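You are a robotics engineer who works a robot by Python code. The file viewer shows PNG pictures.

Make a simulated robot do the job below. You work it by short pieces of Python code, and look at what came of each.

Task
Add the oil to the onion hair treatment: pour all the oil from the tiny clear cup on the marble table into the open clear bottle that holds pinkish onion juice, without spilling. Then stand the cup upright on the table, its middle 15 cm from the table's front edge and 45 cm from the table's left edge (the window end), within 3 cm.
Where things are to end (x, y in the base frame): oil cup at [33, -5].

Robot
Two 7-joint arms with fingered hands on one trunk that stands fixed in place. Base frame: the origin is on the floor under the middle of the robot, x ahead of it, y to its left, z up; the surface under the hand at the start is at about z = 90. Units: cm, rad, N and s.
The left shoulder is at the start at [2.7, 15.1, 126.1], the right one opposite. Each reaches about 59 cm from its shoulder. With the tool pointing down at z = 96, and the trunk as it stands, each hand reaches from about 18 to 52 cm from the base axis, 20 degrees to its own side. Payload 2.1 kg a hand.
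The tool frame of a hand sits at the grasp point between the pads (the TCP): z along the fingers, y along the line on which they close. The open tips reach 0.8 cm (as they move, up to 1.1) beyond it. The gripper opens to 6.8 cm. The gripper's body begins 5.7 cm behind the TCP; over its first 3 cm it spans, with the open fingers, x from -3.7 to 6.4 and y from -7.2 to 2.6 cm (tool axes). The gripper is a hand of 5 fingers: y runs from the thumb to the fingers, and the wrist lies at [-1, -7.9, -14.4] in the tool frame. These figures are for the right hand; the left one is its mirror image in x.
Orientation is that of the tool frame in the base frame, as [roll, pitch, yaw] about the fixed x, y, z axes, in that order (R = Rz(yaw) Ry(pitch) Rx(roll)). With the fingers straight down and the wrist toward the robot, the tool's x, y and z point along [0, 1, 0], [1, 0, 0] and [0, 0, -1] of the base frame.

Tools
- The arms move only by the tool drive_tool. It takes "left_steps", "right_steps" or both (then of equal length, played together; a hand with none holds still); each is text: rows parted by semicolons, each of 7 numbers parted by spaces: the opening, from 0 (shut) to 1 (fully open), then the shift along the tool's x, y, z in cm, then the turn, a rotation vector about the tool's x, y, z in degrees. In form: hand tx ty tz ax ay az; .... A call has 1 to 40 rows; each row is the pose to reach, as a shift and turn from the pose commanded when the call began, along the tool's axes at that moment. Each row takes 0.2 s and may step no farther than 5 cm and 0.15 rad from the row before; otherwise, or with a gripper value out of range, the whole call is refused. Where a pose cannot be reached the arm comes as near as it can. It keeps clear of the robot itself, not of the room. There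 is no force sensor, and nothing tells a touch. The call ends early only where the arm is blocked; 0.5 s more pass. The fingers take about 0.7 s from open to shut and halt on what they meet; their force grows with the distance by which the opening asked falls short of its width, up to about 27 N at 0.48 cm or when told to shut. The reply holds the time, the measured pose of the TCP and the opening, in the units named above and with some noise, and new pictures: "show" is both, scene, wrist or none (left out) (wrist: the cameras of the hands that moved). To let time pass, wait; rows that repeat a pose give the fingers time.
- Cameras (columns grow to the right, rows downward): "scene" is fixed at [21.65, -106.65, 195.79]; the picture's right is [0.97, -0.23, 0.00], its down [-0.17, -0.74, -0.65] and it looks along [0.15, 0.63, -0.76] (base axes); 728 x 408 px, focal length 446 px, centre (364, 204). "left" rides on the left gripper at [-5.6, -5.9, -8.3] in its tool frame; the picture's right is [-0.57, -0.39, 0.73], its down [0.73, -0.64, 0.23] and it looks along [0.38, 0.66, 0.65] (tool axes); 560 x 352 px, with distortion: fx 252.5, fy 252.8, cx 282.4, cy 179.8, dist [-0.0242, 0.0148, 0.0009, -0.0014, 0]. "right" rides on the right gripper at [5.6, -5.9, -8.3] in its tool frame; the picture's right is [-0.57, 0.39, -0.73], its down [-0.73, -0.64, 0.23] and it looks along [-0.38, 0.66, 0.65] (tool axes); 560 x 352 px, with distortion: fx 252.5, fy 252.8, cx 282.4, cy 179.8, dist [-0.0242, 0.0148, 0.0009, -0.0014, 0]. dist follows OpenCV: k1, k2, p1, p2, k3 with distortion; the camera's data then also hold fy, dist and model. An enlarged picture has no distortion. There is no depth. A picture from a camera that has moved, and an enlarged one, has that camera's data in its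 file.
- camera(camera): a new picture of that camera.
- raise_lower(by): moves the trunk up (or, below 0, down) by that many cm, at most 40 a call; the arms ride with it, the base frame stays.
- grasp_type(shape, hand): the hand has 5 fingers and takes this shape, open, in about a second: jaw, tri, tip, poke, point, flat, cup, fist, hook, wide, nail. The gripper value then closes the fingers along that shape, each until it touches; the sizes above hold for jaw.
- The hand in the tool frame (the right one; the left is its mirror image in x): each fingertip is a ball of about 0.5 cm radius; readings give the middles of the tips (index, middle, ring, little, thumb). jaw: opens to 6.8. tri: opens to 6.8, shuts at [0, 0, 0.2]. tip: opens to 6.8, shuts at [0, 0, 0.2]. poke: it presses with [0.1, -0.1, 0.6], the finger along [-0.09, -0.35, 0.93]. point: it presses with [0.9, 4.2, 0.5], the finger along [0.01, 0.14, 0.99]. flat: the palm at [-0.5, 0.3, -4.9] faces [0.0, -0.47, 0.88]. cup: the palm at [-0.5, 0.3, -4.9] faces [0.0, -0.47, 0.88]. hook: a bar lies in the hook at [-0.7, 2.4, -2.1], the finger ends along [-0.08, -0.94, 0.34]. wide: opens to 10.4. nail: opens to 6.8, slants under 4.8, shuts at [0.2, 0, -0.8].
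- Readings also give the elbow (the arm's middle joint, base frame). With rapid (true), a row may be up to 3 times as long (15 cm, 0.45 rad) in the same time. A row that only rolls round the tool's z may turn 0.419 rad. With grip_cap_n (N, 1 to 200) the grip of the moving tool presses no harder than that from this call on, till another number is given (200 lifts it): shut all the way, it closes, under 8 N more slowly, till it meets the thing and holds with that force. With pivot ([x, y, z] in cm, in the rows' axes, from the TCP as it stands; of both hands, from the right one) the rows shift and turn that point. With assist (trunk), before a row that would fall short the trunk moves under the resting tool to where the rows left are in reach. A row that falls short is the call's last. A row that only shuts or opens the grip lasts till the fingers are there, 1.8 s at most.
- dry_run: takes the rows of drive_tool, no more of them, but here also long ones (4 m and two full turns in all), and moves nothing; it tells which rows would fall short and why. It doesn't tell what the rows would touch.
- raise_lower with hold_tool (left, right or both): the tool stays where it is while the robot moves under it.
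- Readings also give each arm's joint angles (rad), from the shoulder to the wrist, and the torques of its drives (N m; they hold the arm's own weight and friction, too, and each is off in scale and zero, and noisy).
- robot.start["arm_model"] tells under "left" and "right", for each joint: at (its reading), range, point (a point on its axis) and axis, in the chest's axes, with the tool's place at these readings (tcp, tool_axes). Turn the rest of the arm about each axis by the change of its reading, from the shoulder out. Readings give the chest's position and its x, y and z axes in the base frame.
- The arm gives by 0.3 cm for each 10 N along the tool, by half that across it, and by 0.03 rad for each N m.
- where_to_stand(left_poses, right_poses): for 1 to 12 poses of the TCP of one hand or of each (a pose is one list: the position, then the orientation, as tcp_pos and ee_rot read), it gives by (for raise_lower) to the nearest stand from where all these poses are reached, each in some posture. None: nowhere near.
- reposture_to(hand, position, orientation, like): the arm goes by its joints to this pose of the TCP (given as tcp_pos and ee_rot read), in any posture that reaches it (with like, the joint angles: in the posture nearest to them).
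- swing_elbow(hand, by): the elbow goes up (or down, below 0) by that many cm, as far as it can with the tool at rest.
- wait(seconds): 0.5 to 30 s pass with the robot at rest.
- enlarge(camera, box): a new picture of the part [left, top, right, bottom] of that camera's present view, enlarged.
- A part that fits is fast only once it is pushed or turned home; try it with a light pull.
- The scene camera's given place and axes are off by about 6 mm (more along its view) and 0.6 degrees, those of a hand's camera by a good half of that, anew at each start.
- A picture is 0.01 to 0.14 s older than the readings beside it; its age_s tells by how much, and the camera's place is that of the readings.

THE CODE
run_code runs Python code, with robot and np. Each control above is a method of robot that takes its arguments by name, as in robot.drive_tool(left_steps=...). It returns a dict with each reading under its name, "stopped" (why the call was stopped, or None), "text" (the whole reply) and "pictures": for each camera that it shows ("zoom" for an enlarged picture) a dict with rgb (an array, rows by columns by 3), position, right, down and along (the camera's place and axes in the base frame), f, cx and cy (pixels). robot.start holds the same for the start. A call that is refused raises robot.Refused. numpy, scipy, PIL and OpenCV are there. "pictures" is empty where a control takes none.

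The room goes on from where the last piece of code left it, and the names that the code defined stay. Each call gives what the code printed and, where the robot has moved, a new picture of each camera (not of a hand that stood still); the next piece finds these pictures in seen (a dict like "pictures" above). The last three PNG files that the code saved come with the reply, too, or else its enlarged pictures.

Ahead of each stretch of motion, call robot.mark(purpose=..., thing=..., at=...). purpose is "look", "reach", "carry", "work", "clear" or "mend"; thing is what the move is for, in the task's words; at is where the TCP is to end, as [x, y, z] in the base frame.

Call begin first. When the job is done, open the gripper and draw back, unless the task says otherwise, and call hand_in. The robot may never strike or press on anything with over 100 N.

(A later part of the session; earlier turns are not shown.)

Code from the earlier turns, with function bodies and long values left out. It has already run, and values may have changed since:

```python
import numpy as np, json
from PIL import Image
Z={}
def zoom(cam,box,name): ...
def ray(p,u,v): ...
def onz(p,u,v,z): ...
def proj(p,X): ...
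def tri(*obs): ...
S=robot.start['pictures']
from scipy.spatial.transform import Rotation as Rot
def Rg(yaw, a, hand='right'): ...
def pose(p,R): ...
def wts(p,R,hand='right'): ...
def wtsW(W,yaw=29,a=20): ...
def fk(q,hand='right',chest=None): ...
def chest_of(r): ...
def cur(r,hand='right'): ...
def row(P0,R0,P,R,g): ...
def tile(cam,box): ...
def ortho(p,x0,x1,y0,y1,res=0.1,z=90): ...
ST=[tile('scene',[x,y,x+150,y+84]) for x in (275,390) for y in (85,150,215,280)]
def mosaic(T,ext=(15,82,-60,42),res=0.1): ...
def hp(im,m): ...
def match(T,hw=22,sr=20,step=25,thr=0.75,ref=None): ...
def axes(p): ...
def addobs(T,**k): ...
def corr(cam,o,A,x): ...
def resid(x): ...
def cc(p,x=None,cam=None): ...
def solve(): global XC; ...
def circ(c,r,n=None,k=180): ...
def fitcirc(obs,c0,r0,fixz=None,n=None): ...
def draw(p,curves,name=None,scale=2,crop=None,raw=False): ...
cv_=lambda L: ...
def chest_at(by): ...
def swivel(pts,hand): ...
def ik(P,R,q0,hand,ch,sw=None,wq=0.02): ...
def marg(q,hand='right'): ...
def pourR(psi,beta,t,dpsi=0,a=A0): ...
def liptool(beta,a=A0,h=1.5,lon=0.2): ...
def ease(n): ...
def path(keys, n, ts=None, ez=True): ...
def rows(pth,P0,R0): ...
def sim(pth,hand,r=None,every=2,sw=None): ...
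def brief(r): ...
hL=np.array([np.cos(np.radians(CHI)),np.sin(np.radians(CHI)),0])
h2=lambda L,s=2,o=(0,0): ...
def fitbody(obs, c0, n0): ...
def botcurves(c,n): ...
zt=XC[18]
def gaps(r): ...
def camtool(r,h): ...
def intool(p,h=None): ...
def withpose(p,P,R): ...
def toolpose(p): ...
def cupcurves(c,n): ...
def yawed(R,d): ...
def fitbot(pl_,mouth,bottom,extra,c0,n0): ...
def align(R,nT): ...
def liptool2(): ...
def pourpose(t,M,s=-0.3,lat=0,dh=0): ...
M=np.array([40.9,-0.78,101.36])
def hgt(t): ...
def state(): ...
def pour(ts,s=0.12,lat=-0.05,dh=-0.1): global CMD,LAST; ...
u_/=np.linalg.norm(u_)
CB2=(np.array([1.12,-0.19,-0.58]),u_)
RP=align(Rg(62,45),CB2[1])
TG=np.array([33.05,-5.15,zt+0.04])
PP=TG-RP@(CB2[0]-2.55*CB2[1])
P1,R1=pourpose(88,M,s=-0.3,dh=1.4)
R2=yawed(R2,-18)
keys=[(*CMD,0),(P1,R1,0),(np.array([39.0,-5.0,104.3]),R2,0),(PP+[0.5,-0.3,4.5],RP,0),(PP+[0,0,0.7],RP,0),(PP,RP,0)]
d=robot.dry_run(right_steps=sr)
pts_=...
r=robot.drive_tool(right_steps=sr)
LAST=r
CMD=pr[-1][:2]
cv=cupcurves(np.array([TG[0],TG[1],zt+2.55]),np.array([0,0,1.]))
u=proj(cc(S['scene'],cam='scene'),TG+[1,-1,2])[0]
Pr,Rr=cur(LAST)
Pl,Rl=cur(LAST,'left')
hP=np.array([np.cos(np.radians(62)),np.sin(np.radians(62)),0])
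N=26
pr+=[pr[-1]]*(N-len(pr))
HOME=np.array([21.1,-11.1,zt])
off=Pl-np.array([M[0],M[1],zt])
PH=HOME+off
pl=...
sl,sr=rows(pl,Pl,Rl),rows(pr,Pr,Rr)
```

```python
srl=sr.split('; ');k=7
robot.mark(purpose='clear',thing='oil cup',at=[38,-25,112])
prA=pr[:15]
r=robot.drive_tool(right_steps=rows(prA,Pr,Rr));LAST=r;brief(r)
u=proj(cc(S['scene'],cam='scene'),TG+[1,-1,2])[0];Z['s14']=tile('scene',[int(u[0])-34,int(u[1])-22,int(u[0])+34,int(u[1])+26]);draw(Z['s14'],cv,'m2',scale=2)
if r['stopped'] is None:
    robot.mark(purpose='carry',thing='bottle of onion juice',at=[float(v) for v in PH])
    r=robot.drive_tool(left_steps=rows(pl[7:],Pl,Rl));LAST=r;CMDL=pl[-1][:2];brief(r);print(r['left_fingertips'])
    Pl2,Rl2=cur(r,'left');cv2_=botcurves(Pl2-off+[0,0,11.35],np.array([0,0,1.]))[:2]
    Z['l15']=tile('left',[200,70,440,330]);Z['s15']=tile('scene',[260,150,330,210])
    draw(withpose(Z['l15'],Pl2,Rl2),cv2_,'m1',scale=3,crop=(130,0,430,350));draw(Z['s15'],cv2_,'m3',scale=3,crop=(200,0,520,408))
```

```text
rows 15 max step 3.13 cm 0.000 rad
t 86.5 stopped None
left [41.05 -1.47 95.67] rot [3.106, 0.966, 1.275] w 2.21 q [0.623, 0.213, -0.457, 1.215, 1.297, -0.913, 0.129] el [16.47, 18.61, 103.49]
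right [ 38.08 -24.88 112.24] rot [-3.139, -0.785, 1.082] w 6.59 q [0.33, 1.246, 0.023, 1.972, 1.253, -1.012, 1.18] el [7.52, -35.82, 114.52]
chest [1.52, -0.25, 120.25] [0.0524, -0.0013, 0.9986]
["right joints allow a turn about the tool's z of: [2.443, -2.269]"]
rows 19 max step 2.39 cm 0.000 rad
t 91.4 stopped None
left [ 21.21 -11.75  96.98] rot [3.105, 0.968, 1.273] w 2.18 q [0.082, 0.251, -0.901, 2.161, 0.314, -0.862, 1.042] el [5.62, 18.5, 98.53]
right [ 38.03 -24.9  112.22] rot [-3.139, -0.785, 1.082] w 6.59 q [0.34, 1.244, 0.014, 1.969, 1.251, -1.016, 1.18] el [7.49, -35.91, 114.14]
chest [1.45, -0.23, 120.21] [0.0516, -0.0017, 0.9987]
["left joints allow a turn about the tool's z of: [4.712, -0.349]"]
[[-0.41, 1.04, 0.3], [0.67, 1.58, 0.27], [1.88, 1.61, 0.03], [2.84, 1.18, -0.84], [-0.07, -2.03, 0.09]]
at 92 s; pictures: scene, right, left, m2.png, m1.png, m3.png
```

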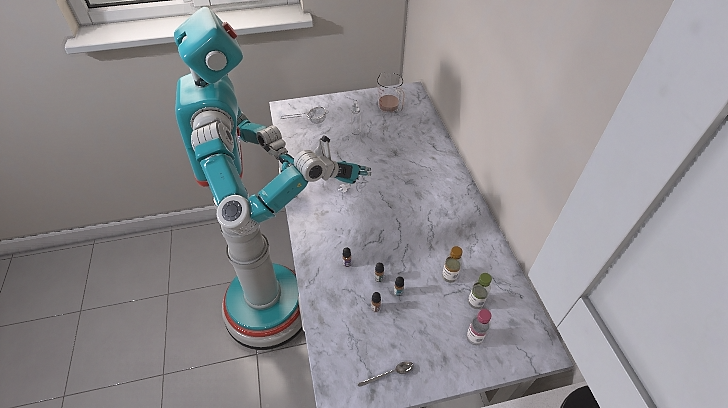

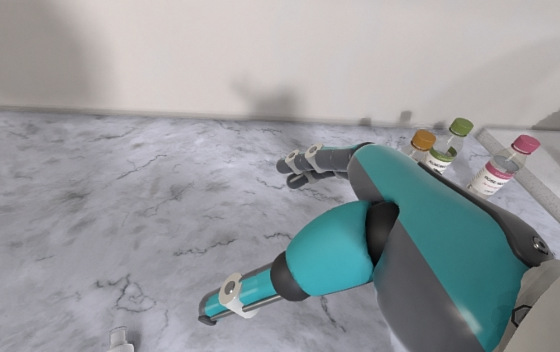

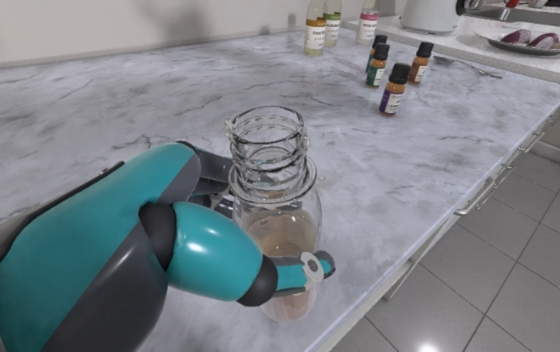

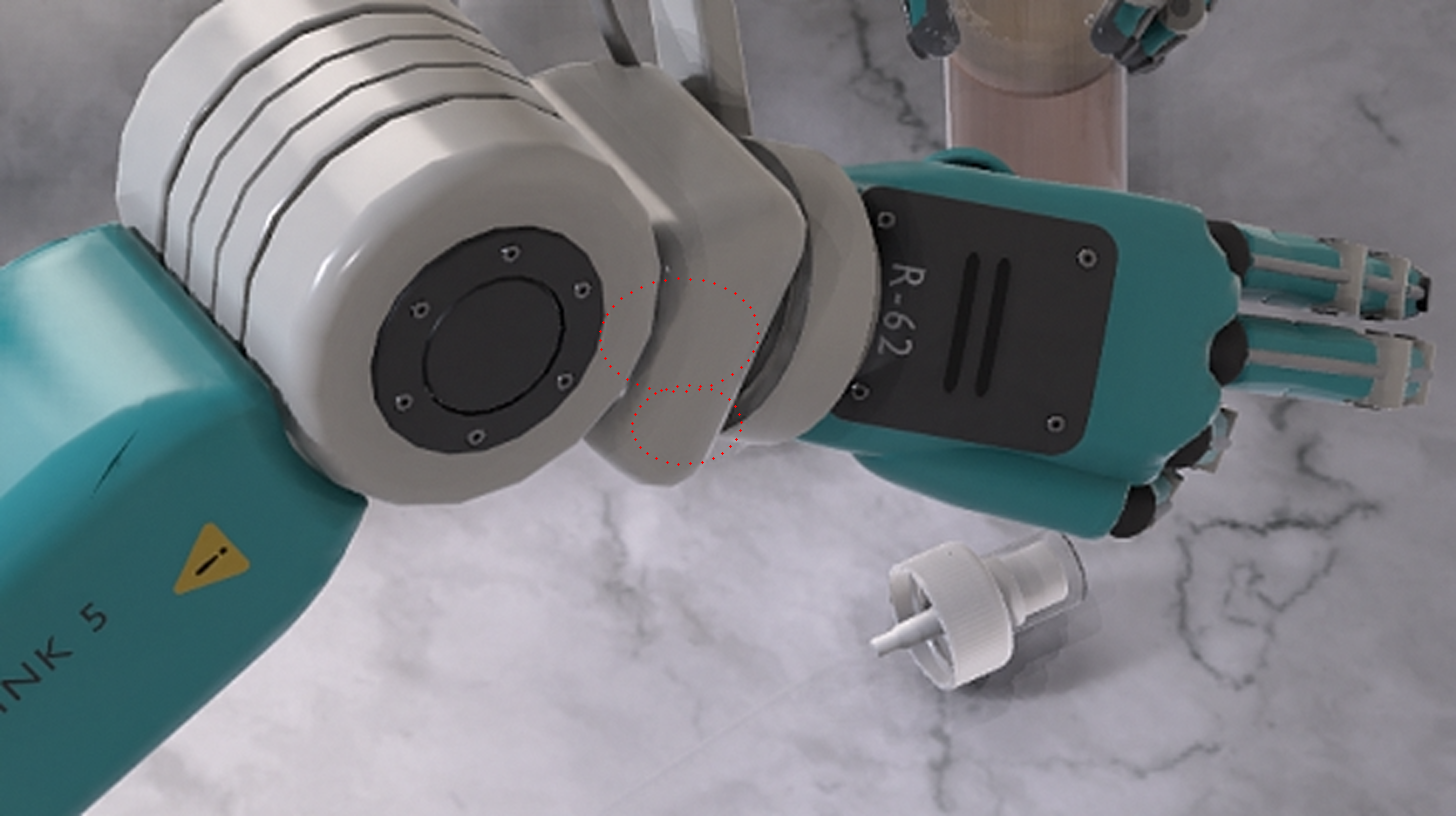

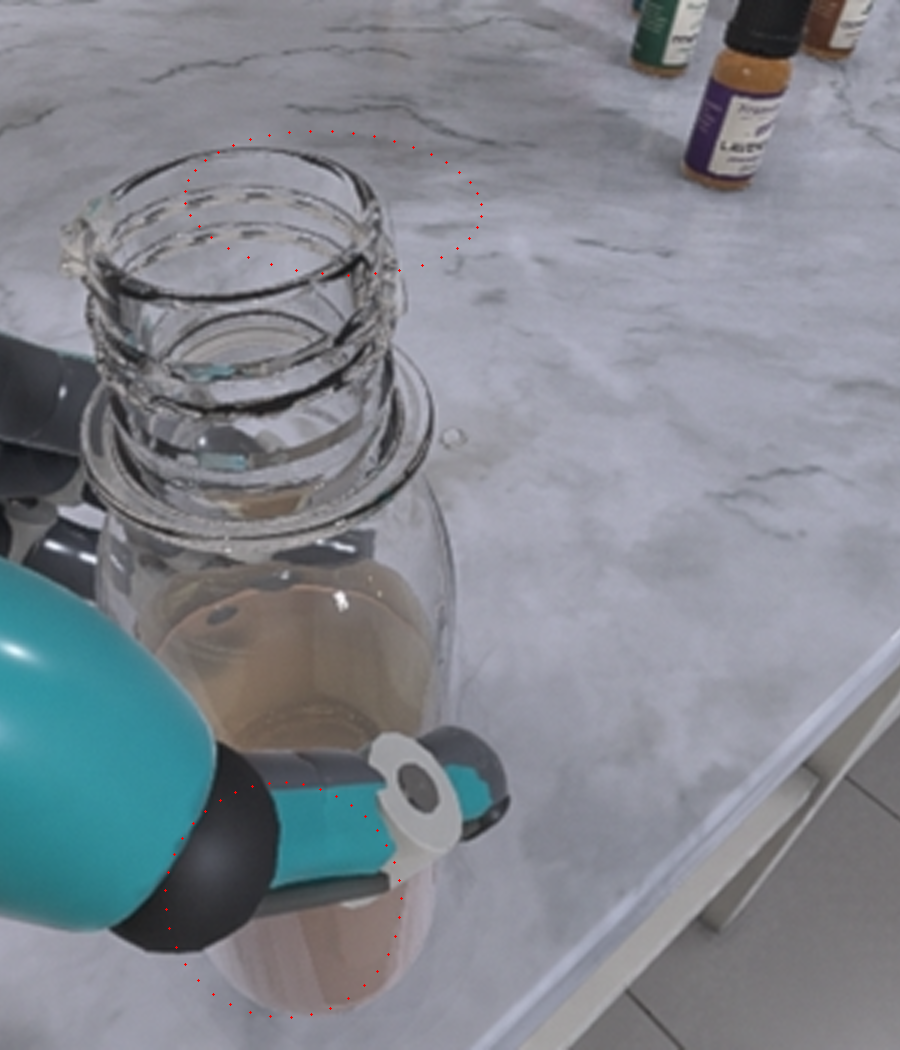

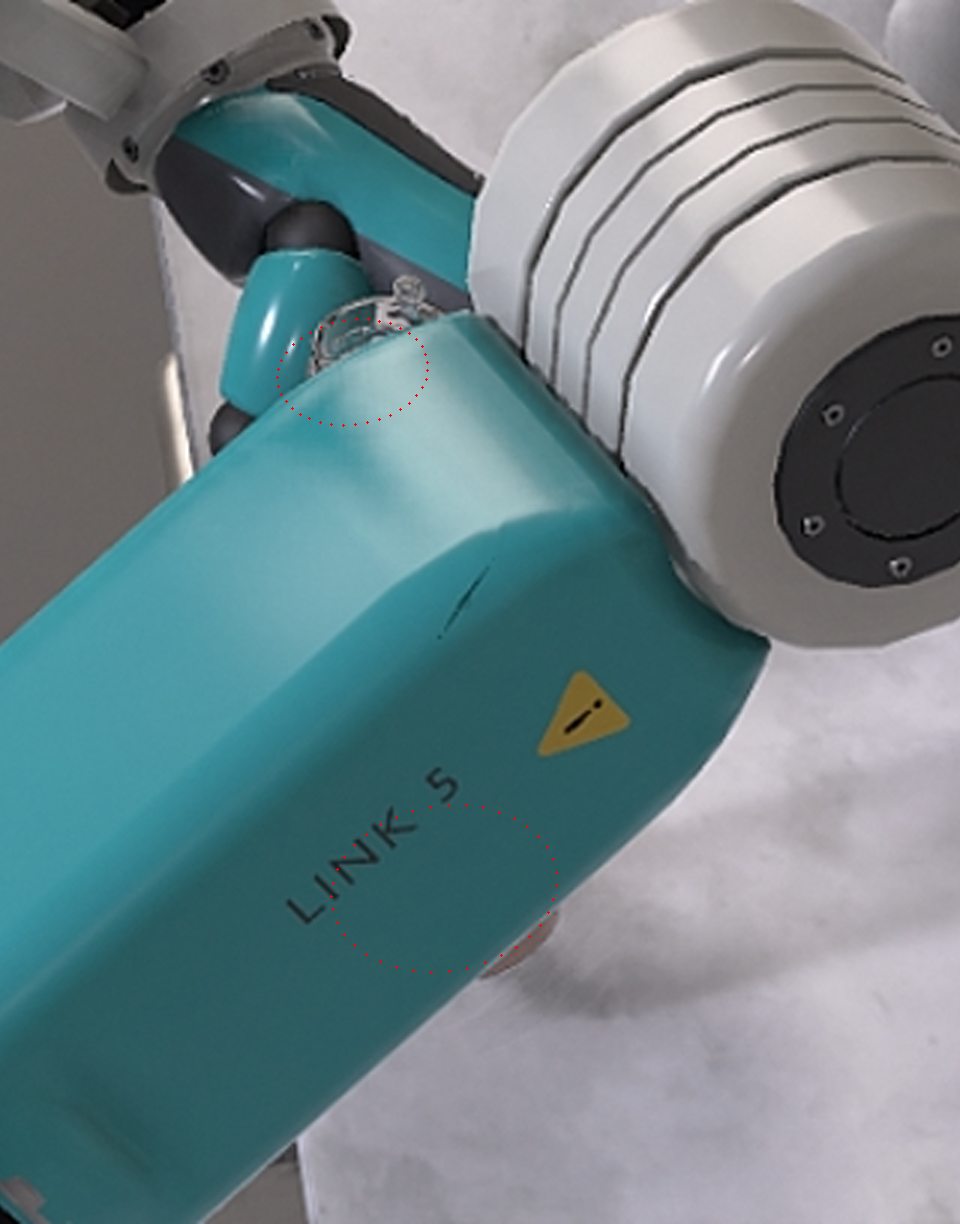

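```python
Pl,Rl=cur(LAST,'left');p15=withpose(Z['l15'],Pl,Rl)
mo=h2([(84,252),(383,205),(255,147),(200,301),(130,183),(340,165),(330,275),(115,288)],3,(130,0));bo=h2([(315,1015),(225,980),(400,980),(433,915)],3,(130,0))
c,n,e=fitbot(p15,mo,bo,[],Pl+[0,1.5,5.3],[0.05,0.1,1]);print(c,n,'%.3f'%e,'tilt %.1f'%np.degrees(np.arccos(n[2])),'base',c-11.33*n)
# same fit on the picture of the standing bottle, for the bias
P14,R14=np.array([41.15,-1.38,95.68]),Rot.from_euler('xyz',[3.106,0.968,1.274]).as_matrix()
c4,n4,e=fitbot(withpose(Z['l14'],P14,R14),h2([(185,190),(476,207),(320,127),(330,266),(230,143),(420,152),(420,255),(230,247)],3,(130,0)),h2([(288,1024),(205,995),(370,985),(403,920)],3,(130,0)),[],M,[0,0,1]);print(c4,n4,e,'base',c4-11.33*n4)
MB=(Rl.T@(c-Pl),Rl.T@n)
draw(p15,botcurves(c,n)[:2],'m1',scale=2,crop=(130,0,430,350));
```

```text
[ 21.27 -10.46 102.54] [0.05 0.1  0.99] 0.027 tilt 6.2 base [ 20.68 -11.54  91.27]
[ 41.    -0.82 101.33] [ 0.02 -0.01  1.  ] 0.026137830045864827 base [40.81 -0.73 90.  ]
at 92 s; pictures: m1.png
```

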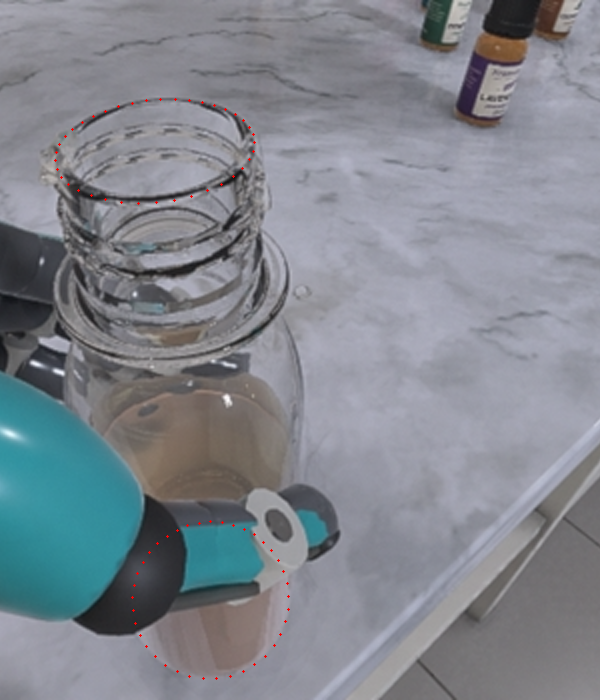

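```python
nn=np.array([0.04,0.115,1]);nn/=np.linalg.norm(nn);nT=Rl.T@nn;bT=Rl.T@(np.array([20.74,-11.56,91.27])-Pl)
RH=align(Rl,nT);PH=np.array([21.1,-11.15,zt-0.02])-RH@bT;print(PH)
pl=path([(Pl,Rl,0),(PH+[0,0,0.55],RH,0),(PH,RH,0)],7,ts=[0,0.55,1])
robot.mark(purpose='carry',thing='bottle of onion juice',at=[float(v) for v in PH])
r=robot.drive_tool(left_steps=rows(pl,Pl,Rl));LAST=r;brief(r);print(r['left_fingertips'],r['left_joint torques'])
Pl,Rl=cur(LAST,'left');Z['l16']=tile('left',[200,70,440,330]);p16=withpose(Z['l16'],Pl,Rl)
draw(p16,botcurves(np.array([21.1,-11.15,101.35]),np.array([0,0,1.]))[:2],'m1',scale=3,crop=(130,0,430,350));
```

```text
[ 21.34 -11.99  95.65]
rows 7 max step 0.27 cm 0.040 rad
t 93.4 stopped None
left [ 21.45 -12.04  95.69] rot [3.11, 0.846, 1.276] w 2.18 q [0.096, 0.209, -0.932, 2.133, 0.211, -0.956, 1.026] el [5.6, 17.64, 98.49]
right [ 38.05 -24.89 112.22] rot [-3.139, -0.785, 1.082] w 6.59 q [0.34, 1.244, 0.014, 1.969, 1.251, -1.016, 1.18] el [7.49, -35.91, 114.14]
chest [1.42, -0.22, 120.22] [0.0512, -0.0017, 0.9987]
["left joints allow a turn about the tool's z of: [4.712, -0.175]"]
[[-0.41, 1.04, 0.3], [0.67, 1.58, 0.27], [1.88, 1.61, 0.03], [2.84, 1.18, -0.84], [-0.21, -2.08, 0.16]] [2.02, -0.67, 0.38, 1.97, -0.03, -0.03, 0.07]
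at 94 s; pictures: scene, left, m1.png
```

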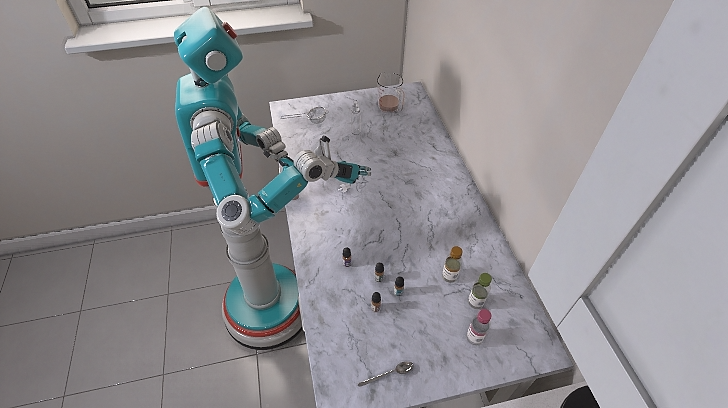

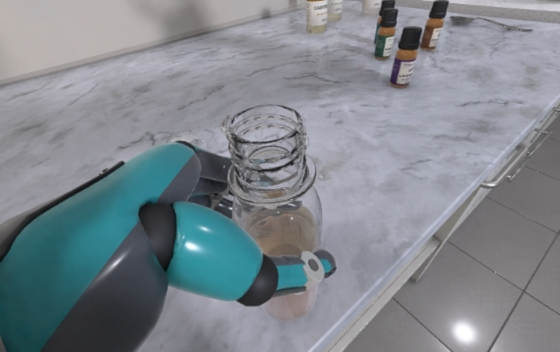

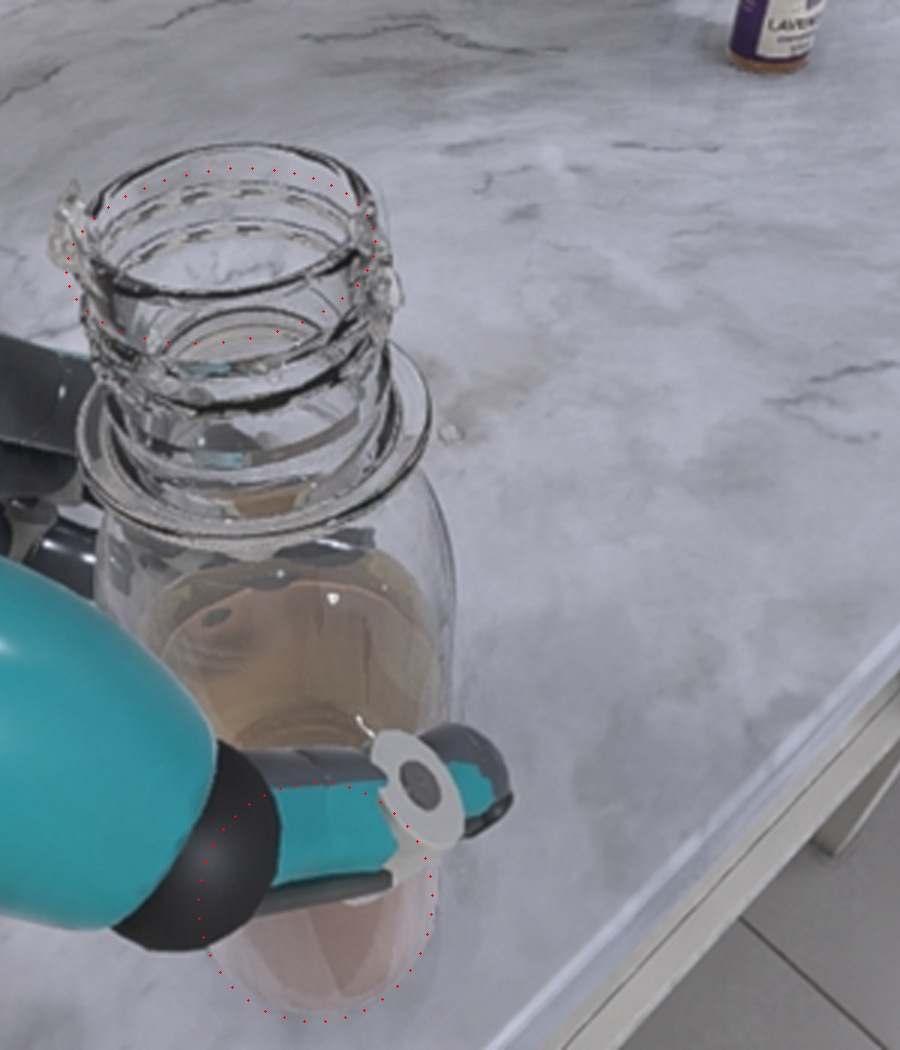

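```python
END=np.array([30,7,110.])
pl=[(Pl,Rl,0.55),(Pl,Rl,0.75),(Pl,Rl,0.95)]+path([(Pl,Rl,1),(Pl-5.5*hL+[0,0,1.2],Rl,1),(np.array([25.5,-0.5,103.]),Rl,1),(END,Rl,1)],14)
sl=rows(pl,Pl,Rl);d=robot.dry_run(left_steps=sl);print(d['text'])
if 'every row' in d['text']:
    robot.mark(purpose='clear',thing='bottle of onion juice',at=[float(v) for v in END])
    r=robot.drive_tool(left_steps=sl);LAST=r;brief(r)
    Pl,Rl=cur(LAST,'left');pL=dict(robot.camera(camera='left')['pictures']['left'],cam='left')
    for nm,X,w,cv_2 in(('m1',TG+[0,0,1.3],28,cv),('m2',np.array([21.1,-11.15,96]),62,botcurves(np.array([21.1,-11.15,101.35]),np.array([0,0,1.]))[:2])):
        u=proj(cc(pL),X)[0].astype(int);p=tile('left',[int(u[0]-w),int(u[1]-w),int(u[0]+w),int(u[1]+w)]);Z['f'+nm]=p;draw(p,cv_2,nm,scale=2)
    p=tile('scene',[260,110,460,230]);draw(p,[],'m3',scale=2)
```

```text
rows 17 max step 2.67 cm 0.000 rad
every row is in reach
left fingertips at the last pose, as now bent (base frame): [[30.7, 6.3, 110.0], [31.4, 6.8, 109.2], [31.7, 7.8, 108.6], [31.6, 9.1, 108.4], [27.7, 7.3, 109.9]]
t 99.2 stopped None
left [ 29.95   7.18 109.92] rot [3.098, 0.842, 1.27] w 6.54 q [0.503, 0.942, -0.295, 2.278, 1.433, -1.075, 0.878] el [11.03, 32.27, 108.84]
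right [ 38.15 -24.96 111.98] rot [-3.139, -0.785, 1.082] w 6.59 q [0.333, 1.244, 0.017, 1.967, 1.253, -1.012, 1.176] el [7.49, -35.91, 114.14]
chest [1.5, -0.08, 120.16] [0.052, -0.0005, 0.9986]
["left joints allow a turn about the tool's z of: [3.491, -2.967]"]
Traceback (most recent call last):
  File "code65", line 9, in <module>
    u=proj(cc(pL),X)[0].astype(int);p=tile('left',[int(u[0]-w),int(u[1]-w),int(u[0]+w),int(u[1]+w)]);Z['f'+nm]=p;draw(p,cv_2,nm,scale=2)
                                      ~~~~^^^^^^^^^^^^^^^^^^^^^^^^^^^^^^^^^^^^^^^^^^^^^^^^^^^^^^^^^^
  File "code10", line 3, in tile
    p=robot.enlarge(camera=cam,box=box)['pictures']['zoom']; p=dict(p); p['cam']=cam; return p
      ~~~~~~~~~~~~~^^^^^^^^^^^^^^^^^^^^
Refused: 569 is not a number from 0 to 560
at 99 s; pictures: scene, left, m1.png
```

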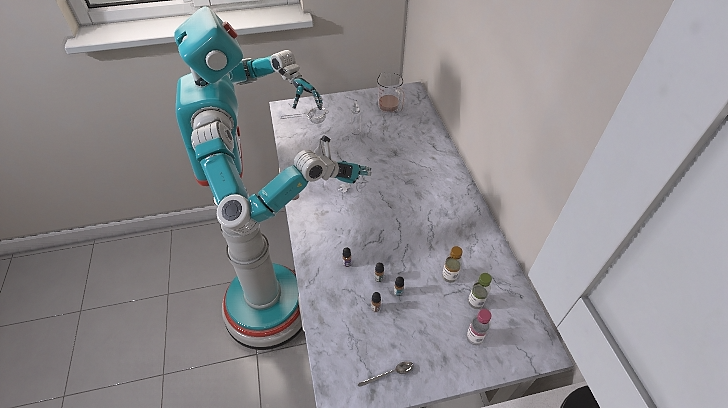

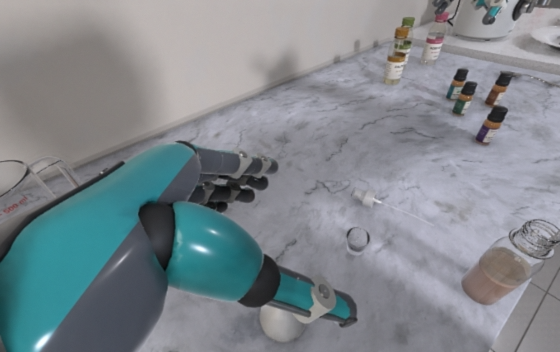

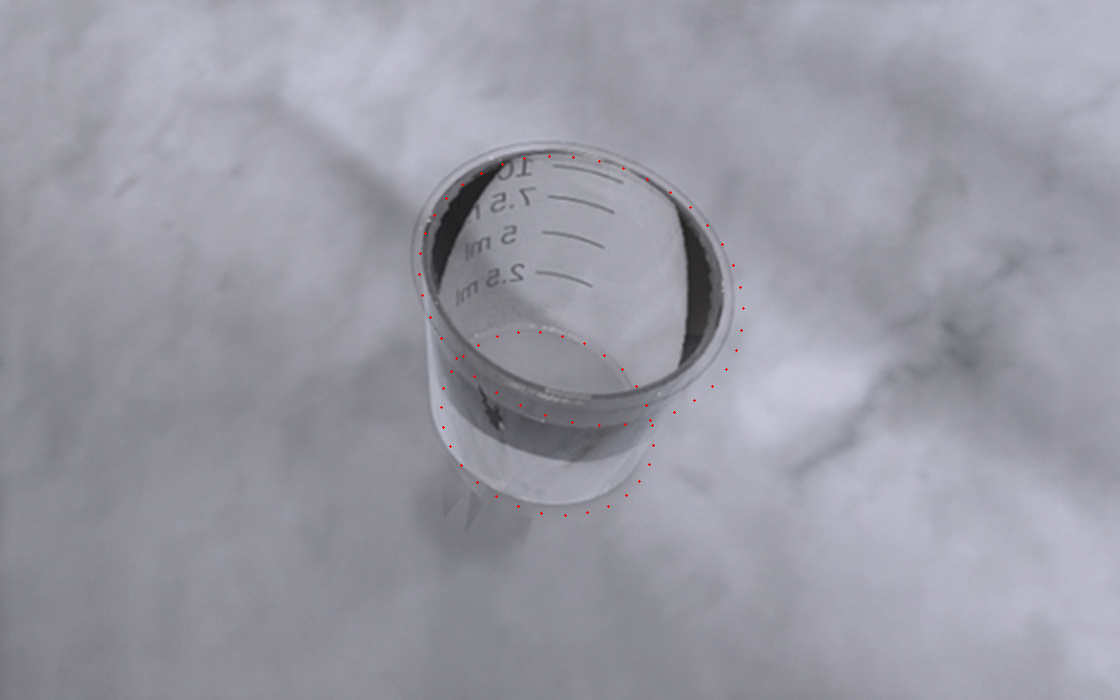

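```python
p=tile('left',[440,200,560,325]);draw(p,botcurves(np.array([21.1,-11.15,101.35]),np.array([0,0,1.]))[:2],'m1',scale=3,crop=(60,0,500,350))
u=proj(cc(pL),[41.5,-1.5,90])[0];print(u)
p=tile('left',[int(u[0])-55,int(u[1])-55,int(u[0])+125,int(u[1])+50]);draw(p,[],'m2',scale=2)
ST2=[tile('scene',[x,y,x+150,y+84]) for x in (275,390) for y in (85,150,215,280)]
Image.fromarray(np.hstack([mosaic(T)[0][::-1] for T in (ST,ST2)])).save('m3.png')
print('cup',fitcirc([(Z['fm1'],h2([(411,255),(735,300),(550,141),(590,423),(460,172),(680,195),(690,385),(460,355)]))],TG+[0,0,2.55],1.5,fixz=zt+2.55))
print(robot.camera(camera='scene')['text'])
```

```text
[291.55 223.88]
cup (array([33.16, -5.17, 92.6 ,  1.52]), np.float64(0.08203287235127424))
taken
at 99 s; pictures: m1.png, m2.png, m3.png
```

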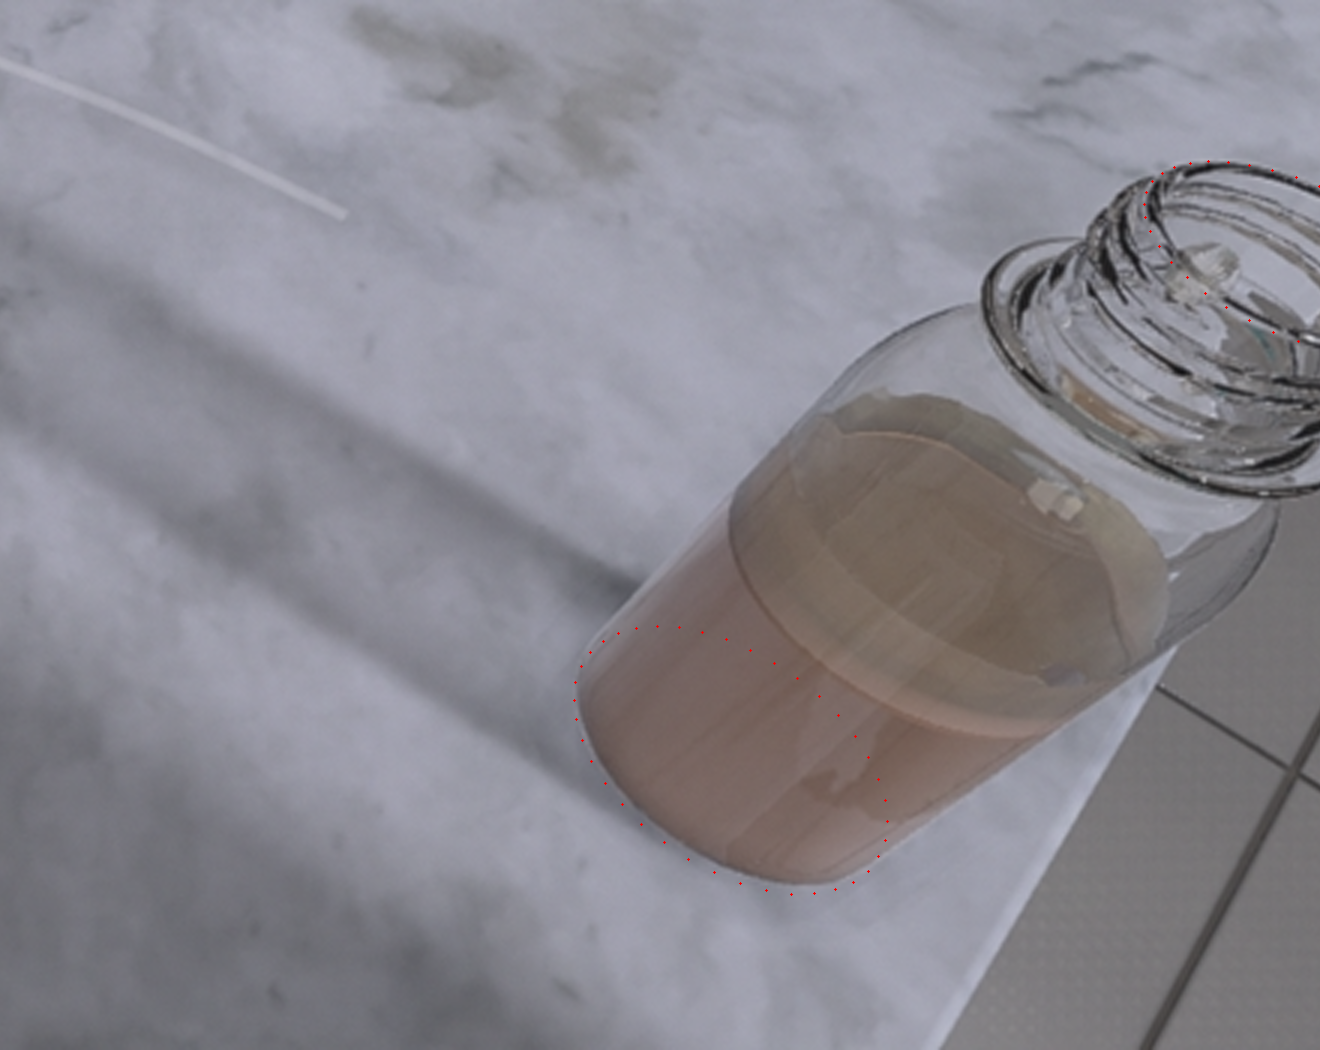

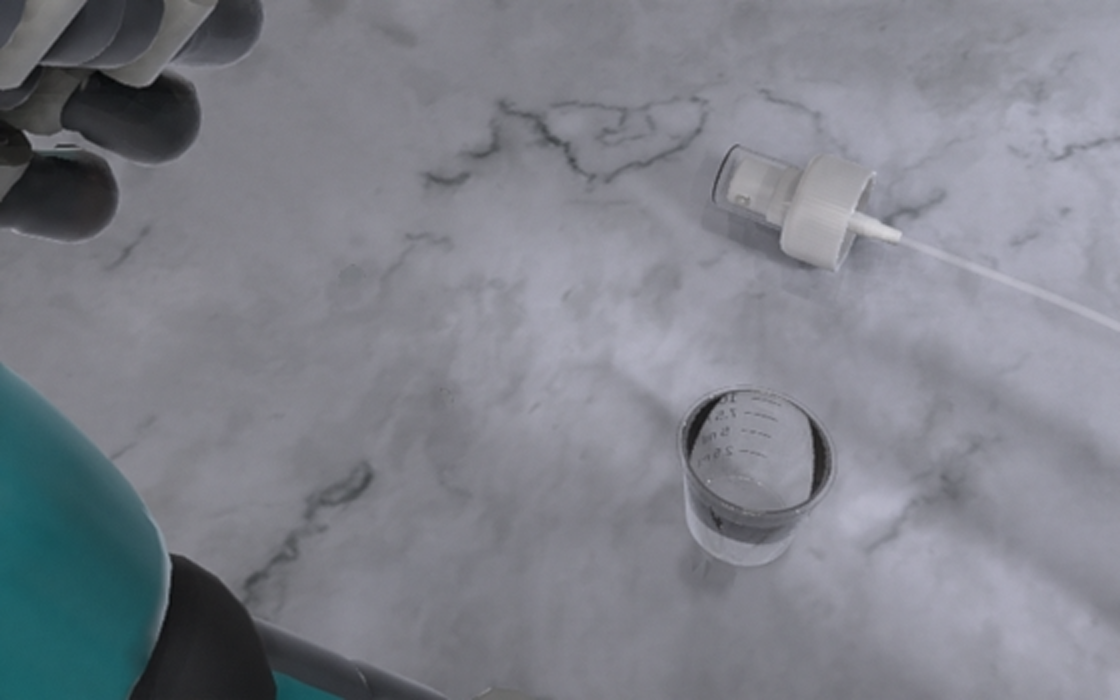

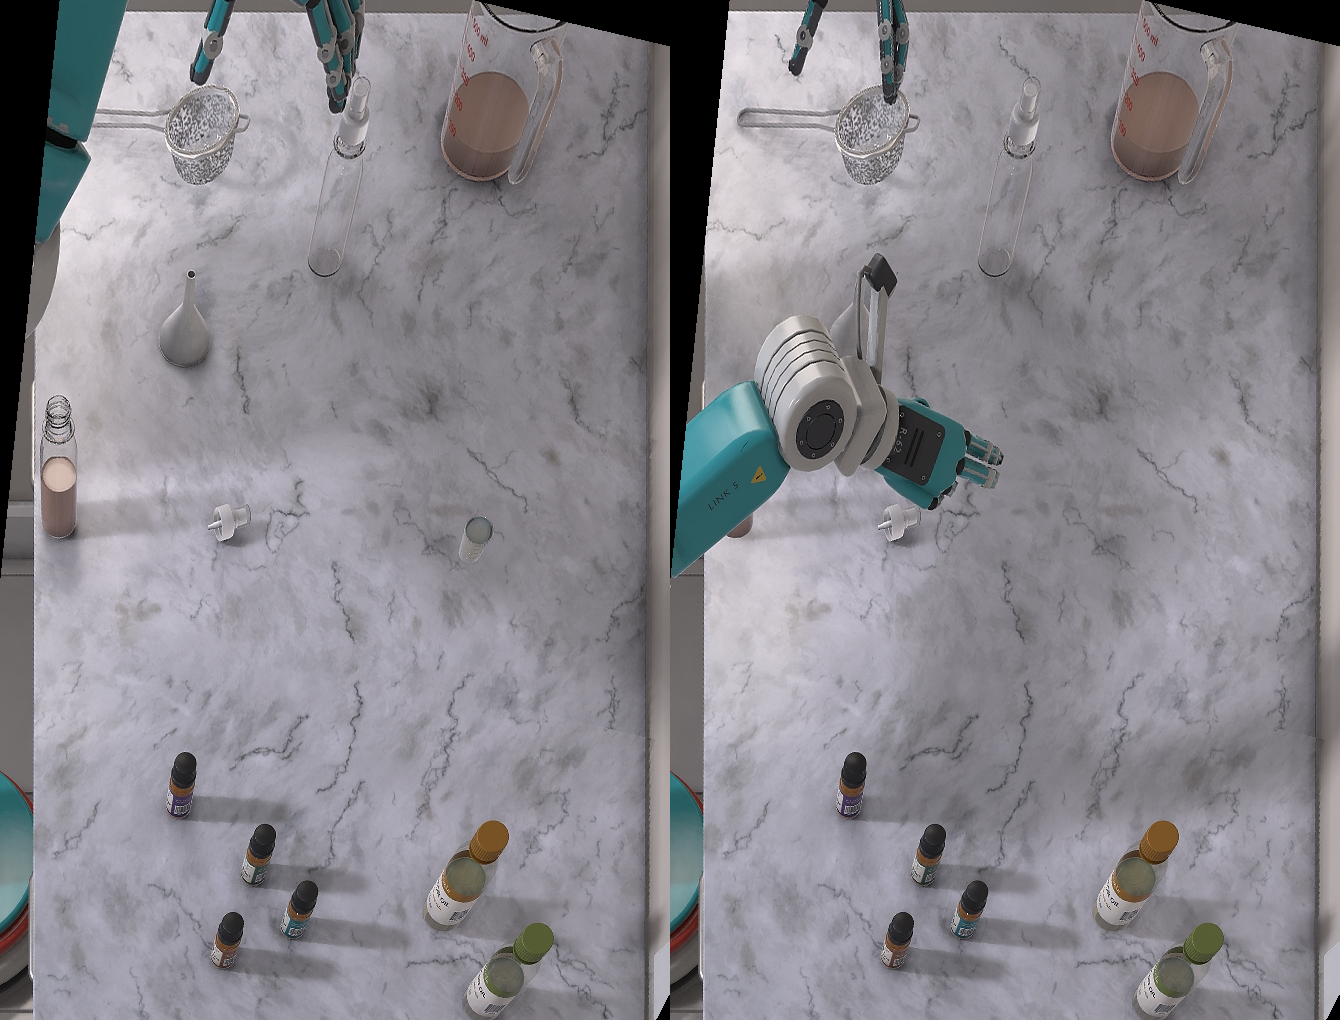

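Request:
hand_in()

```text
Handed in.
```

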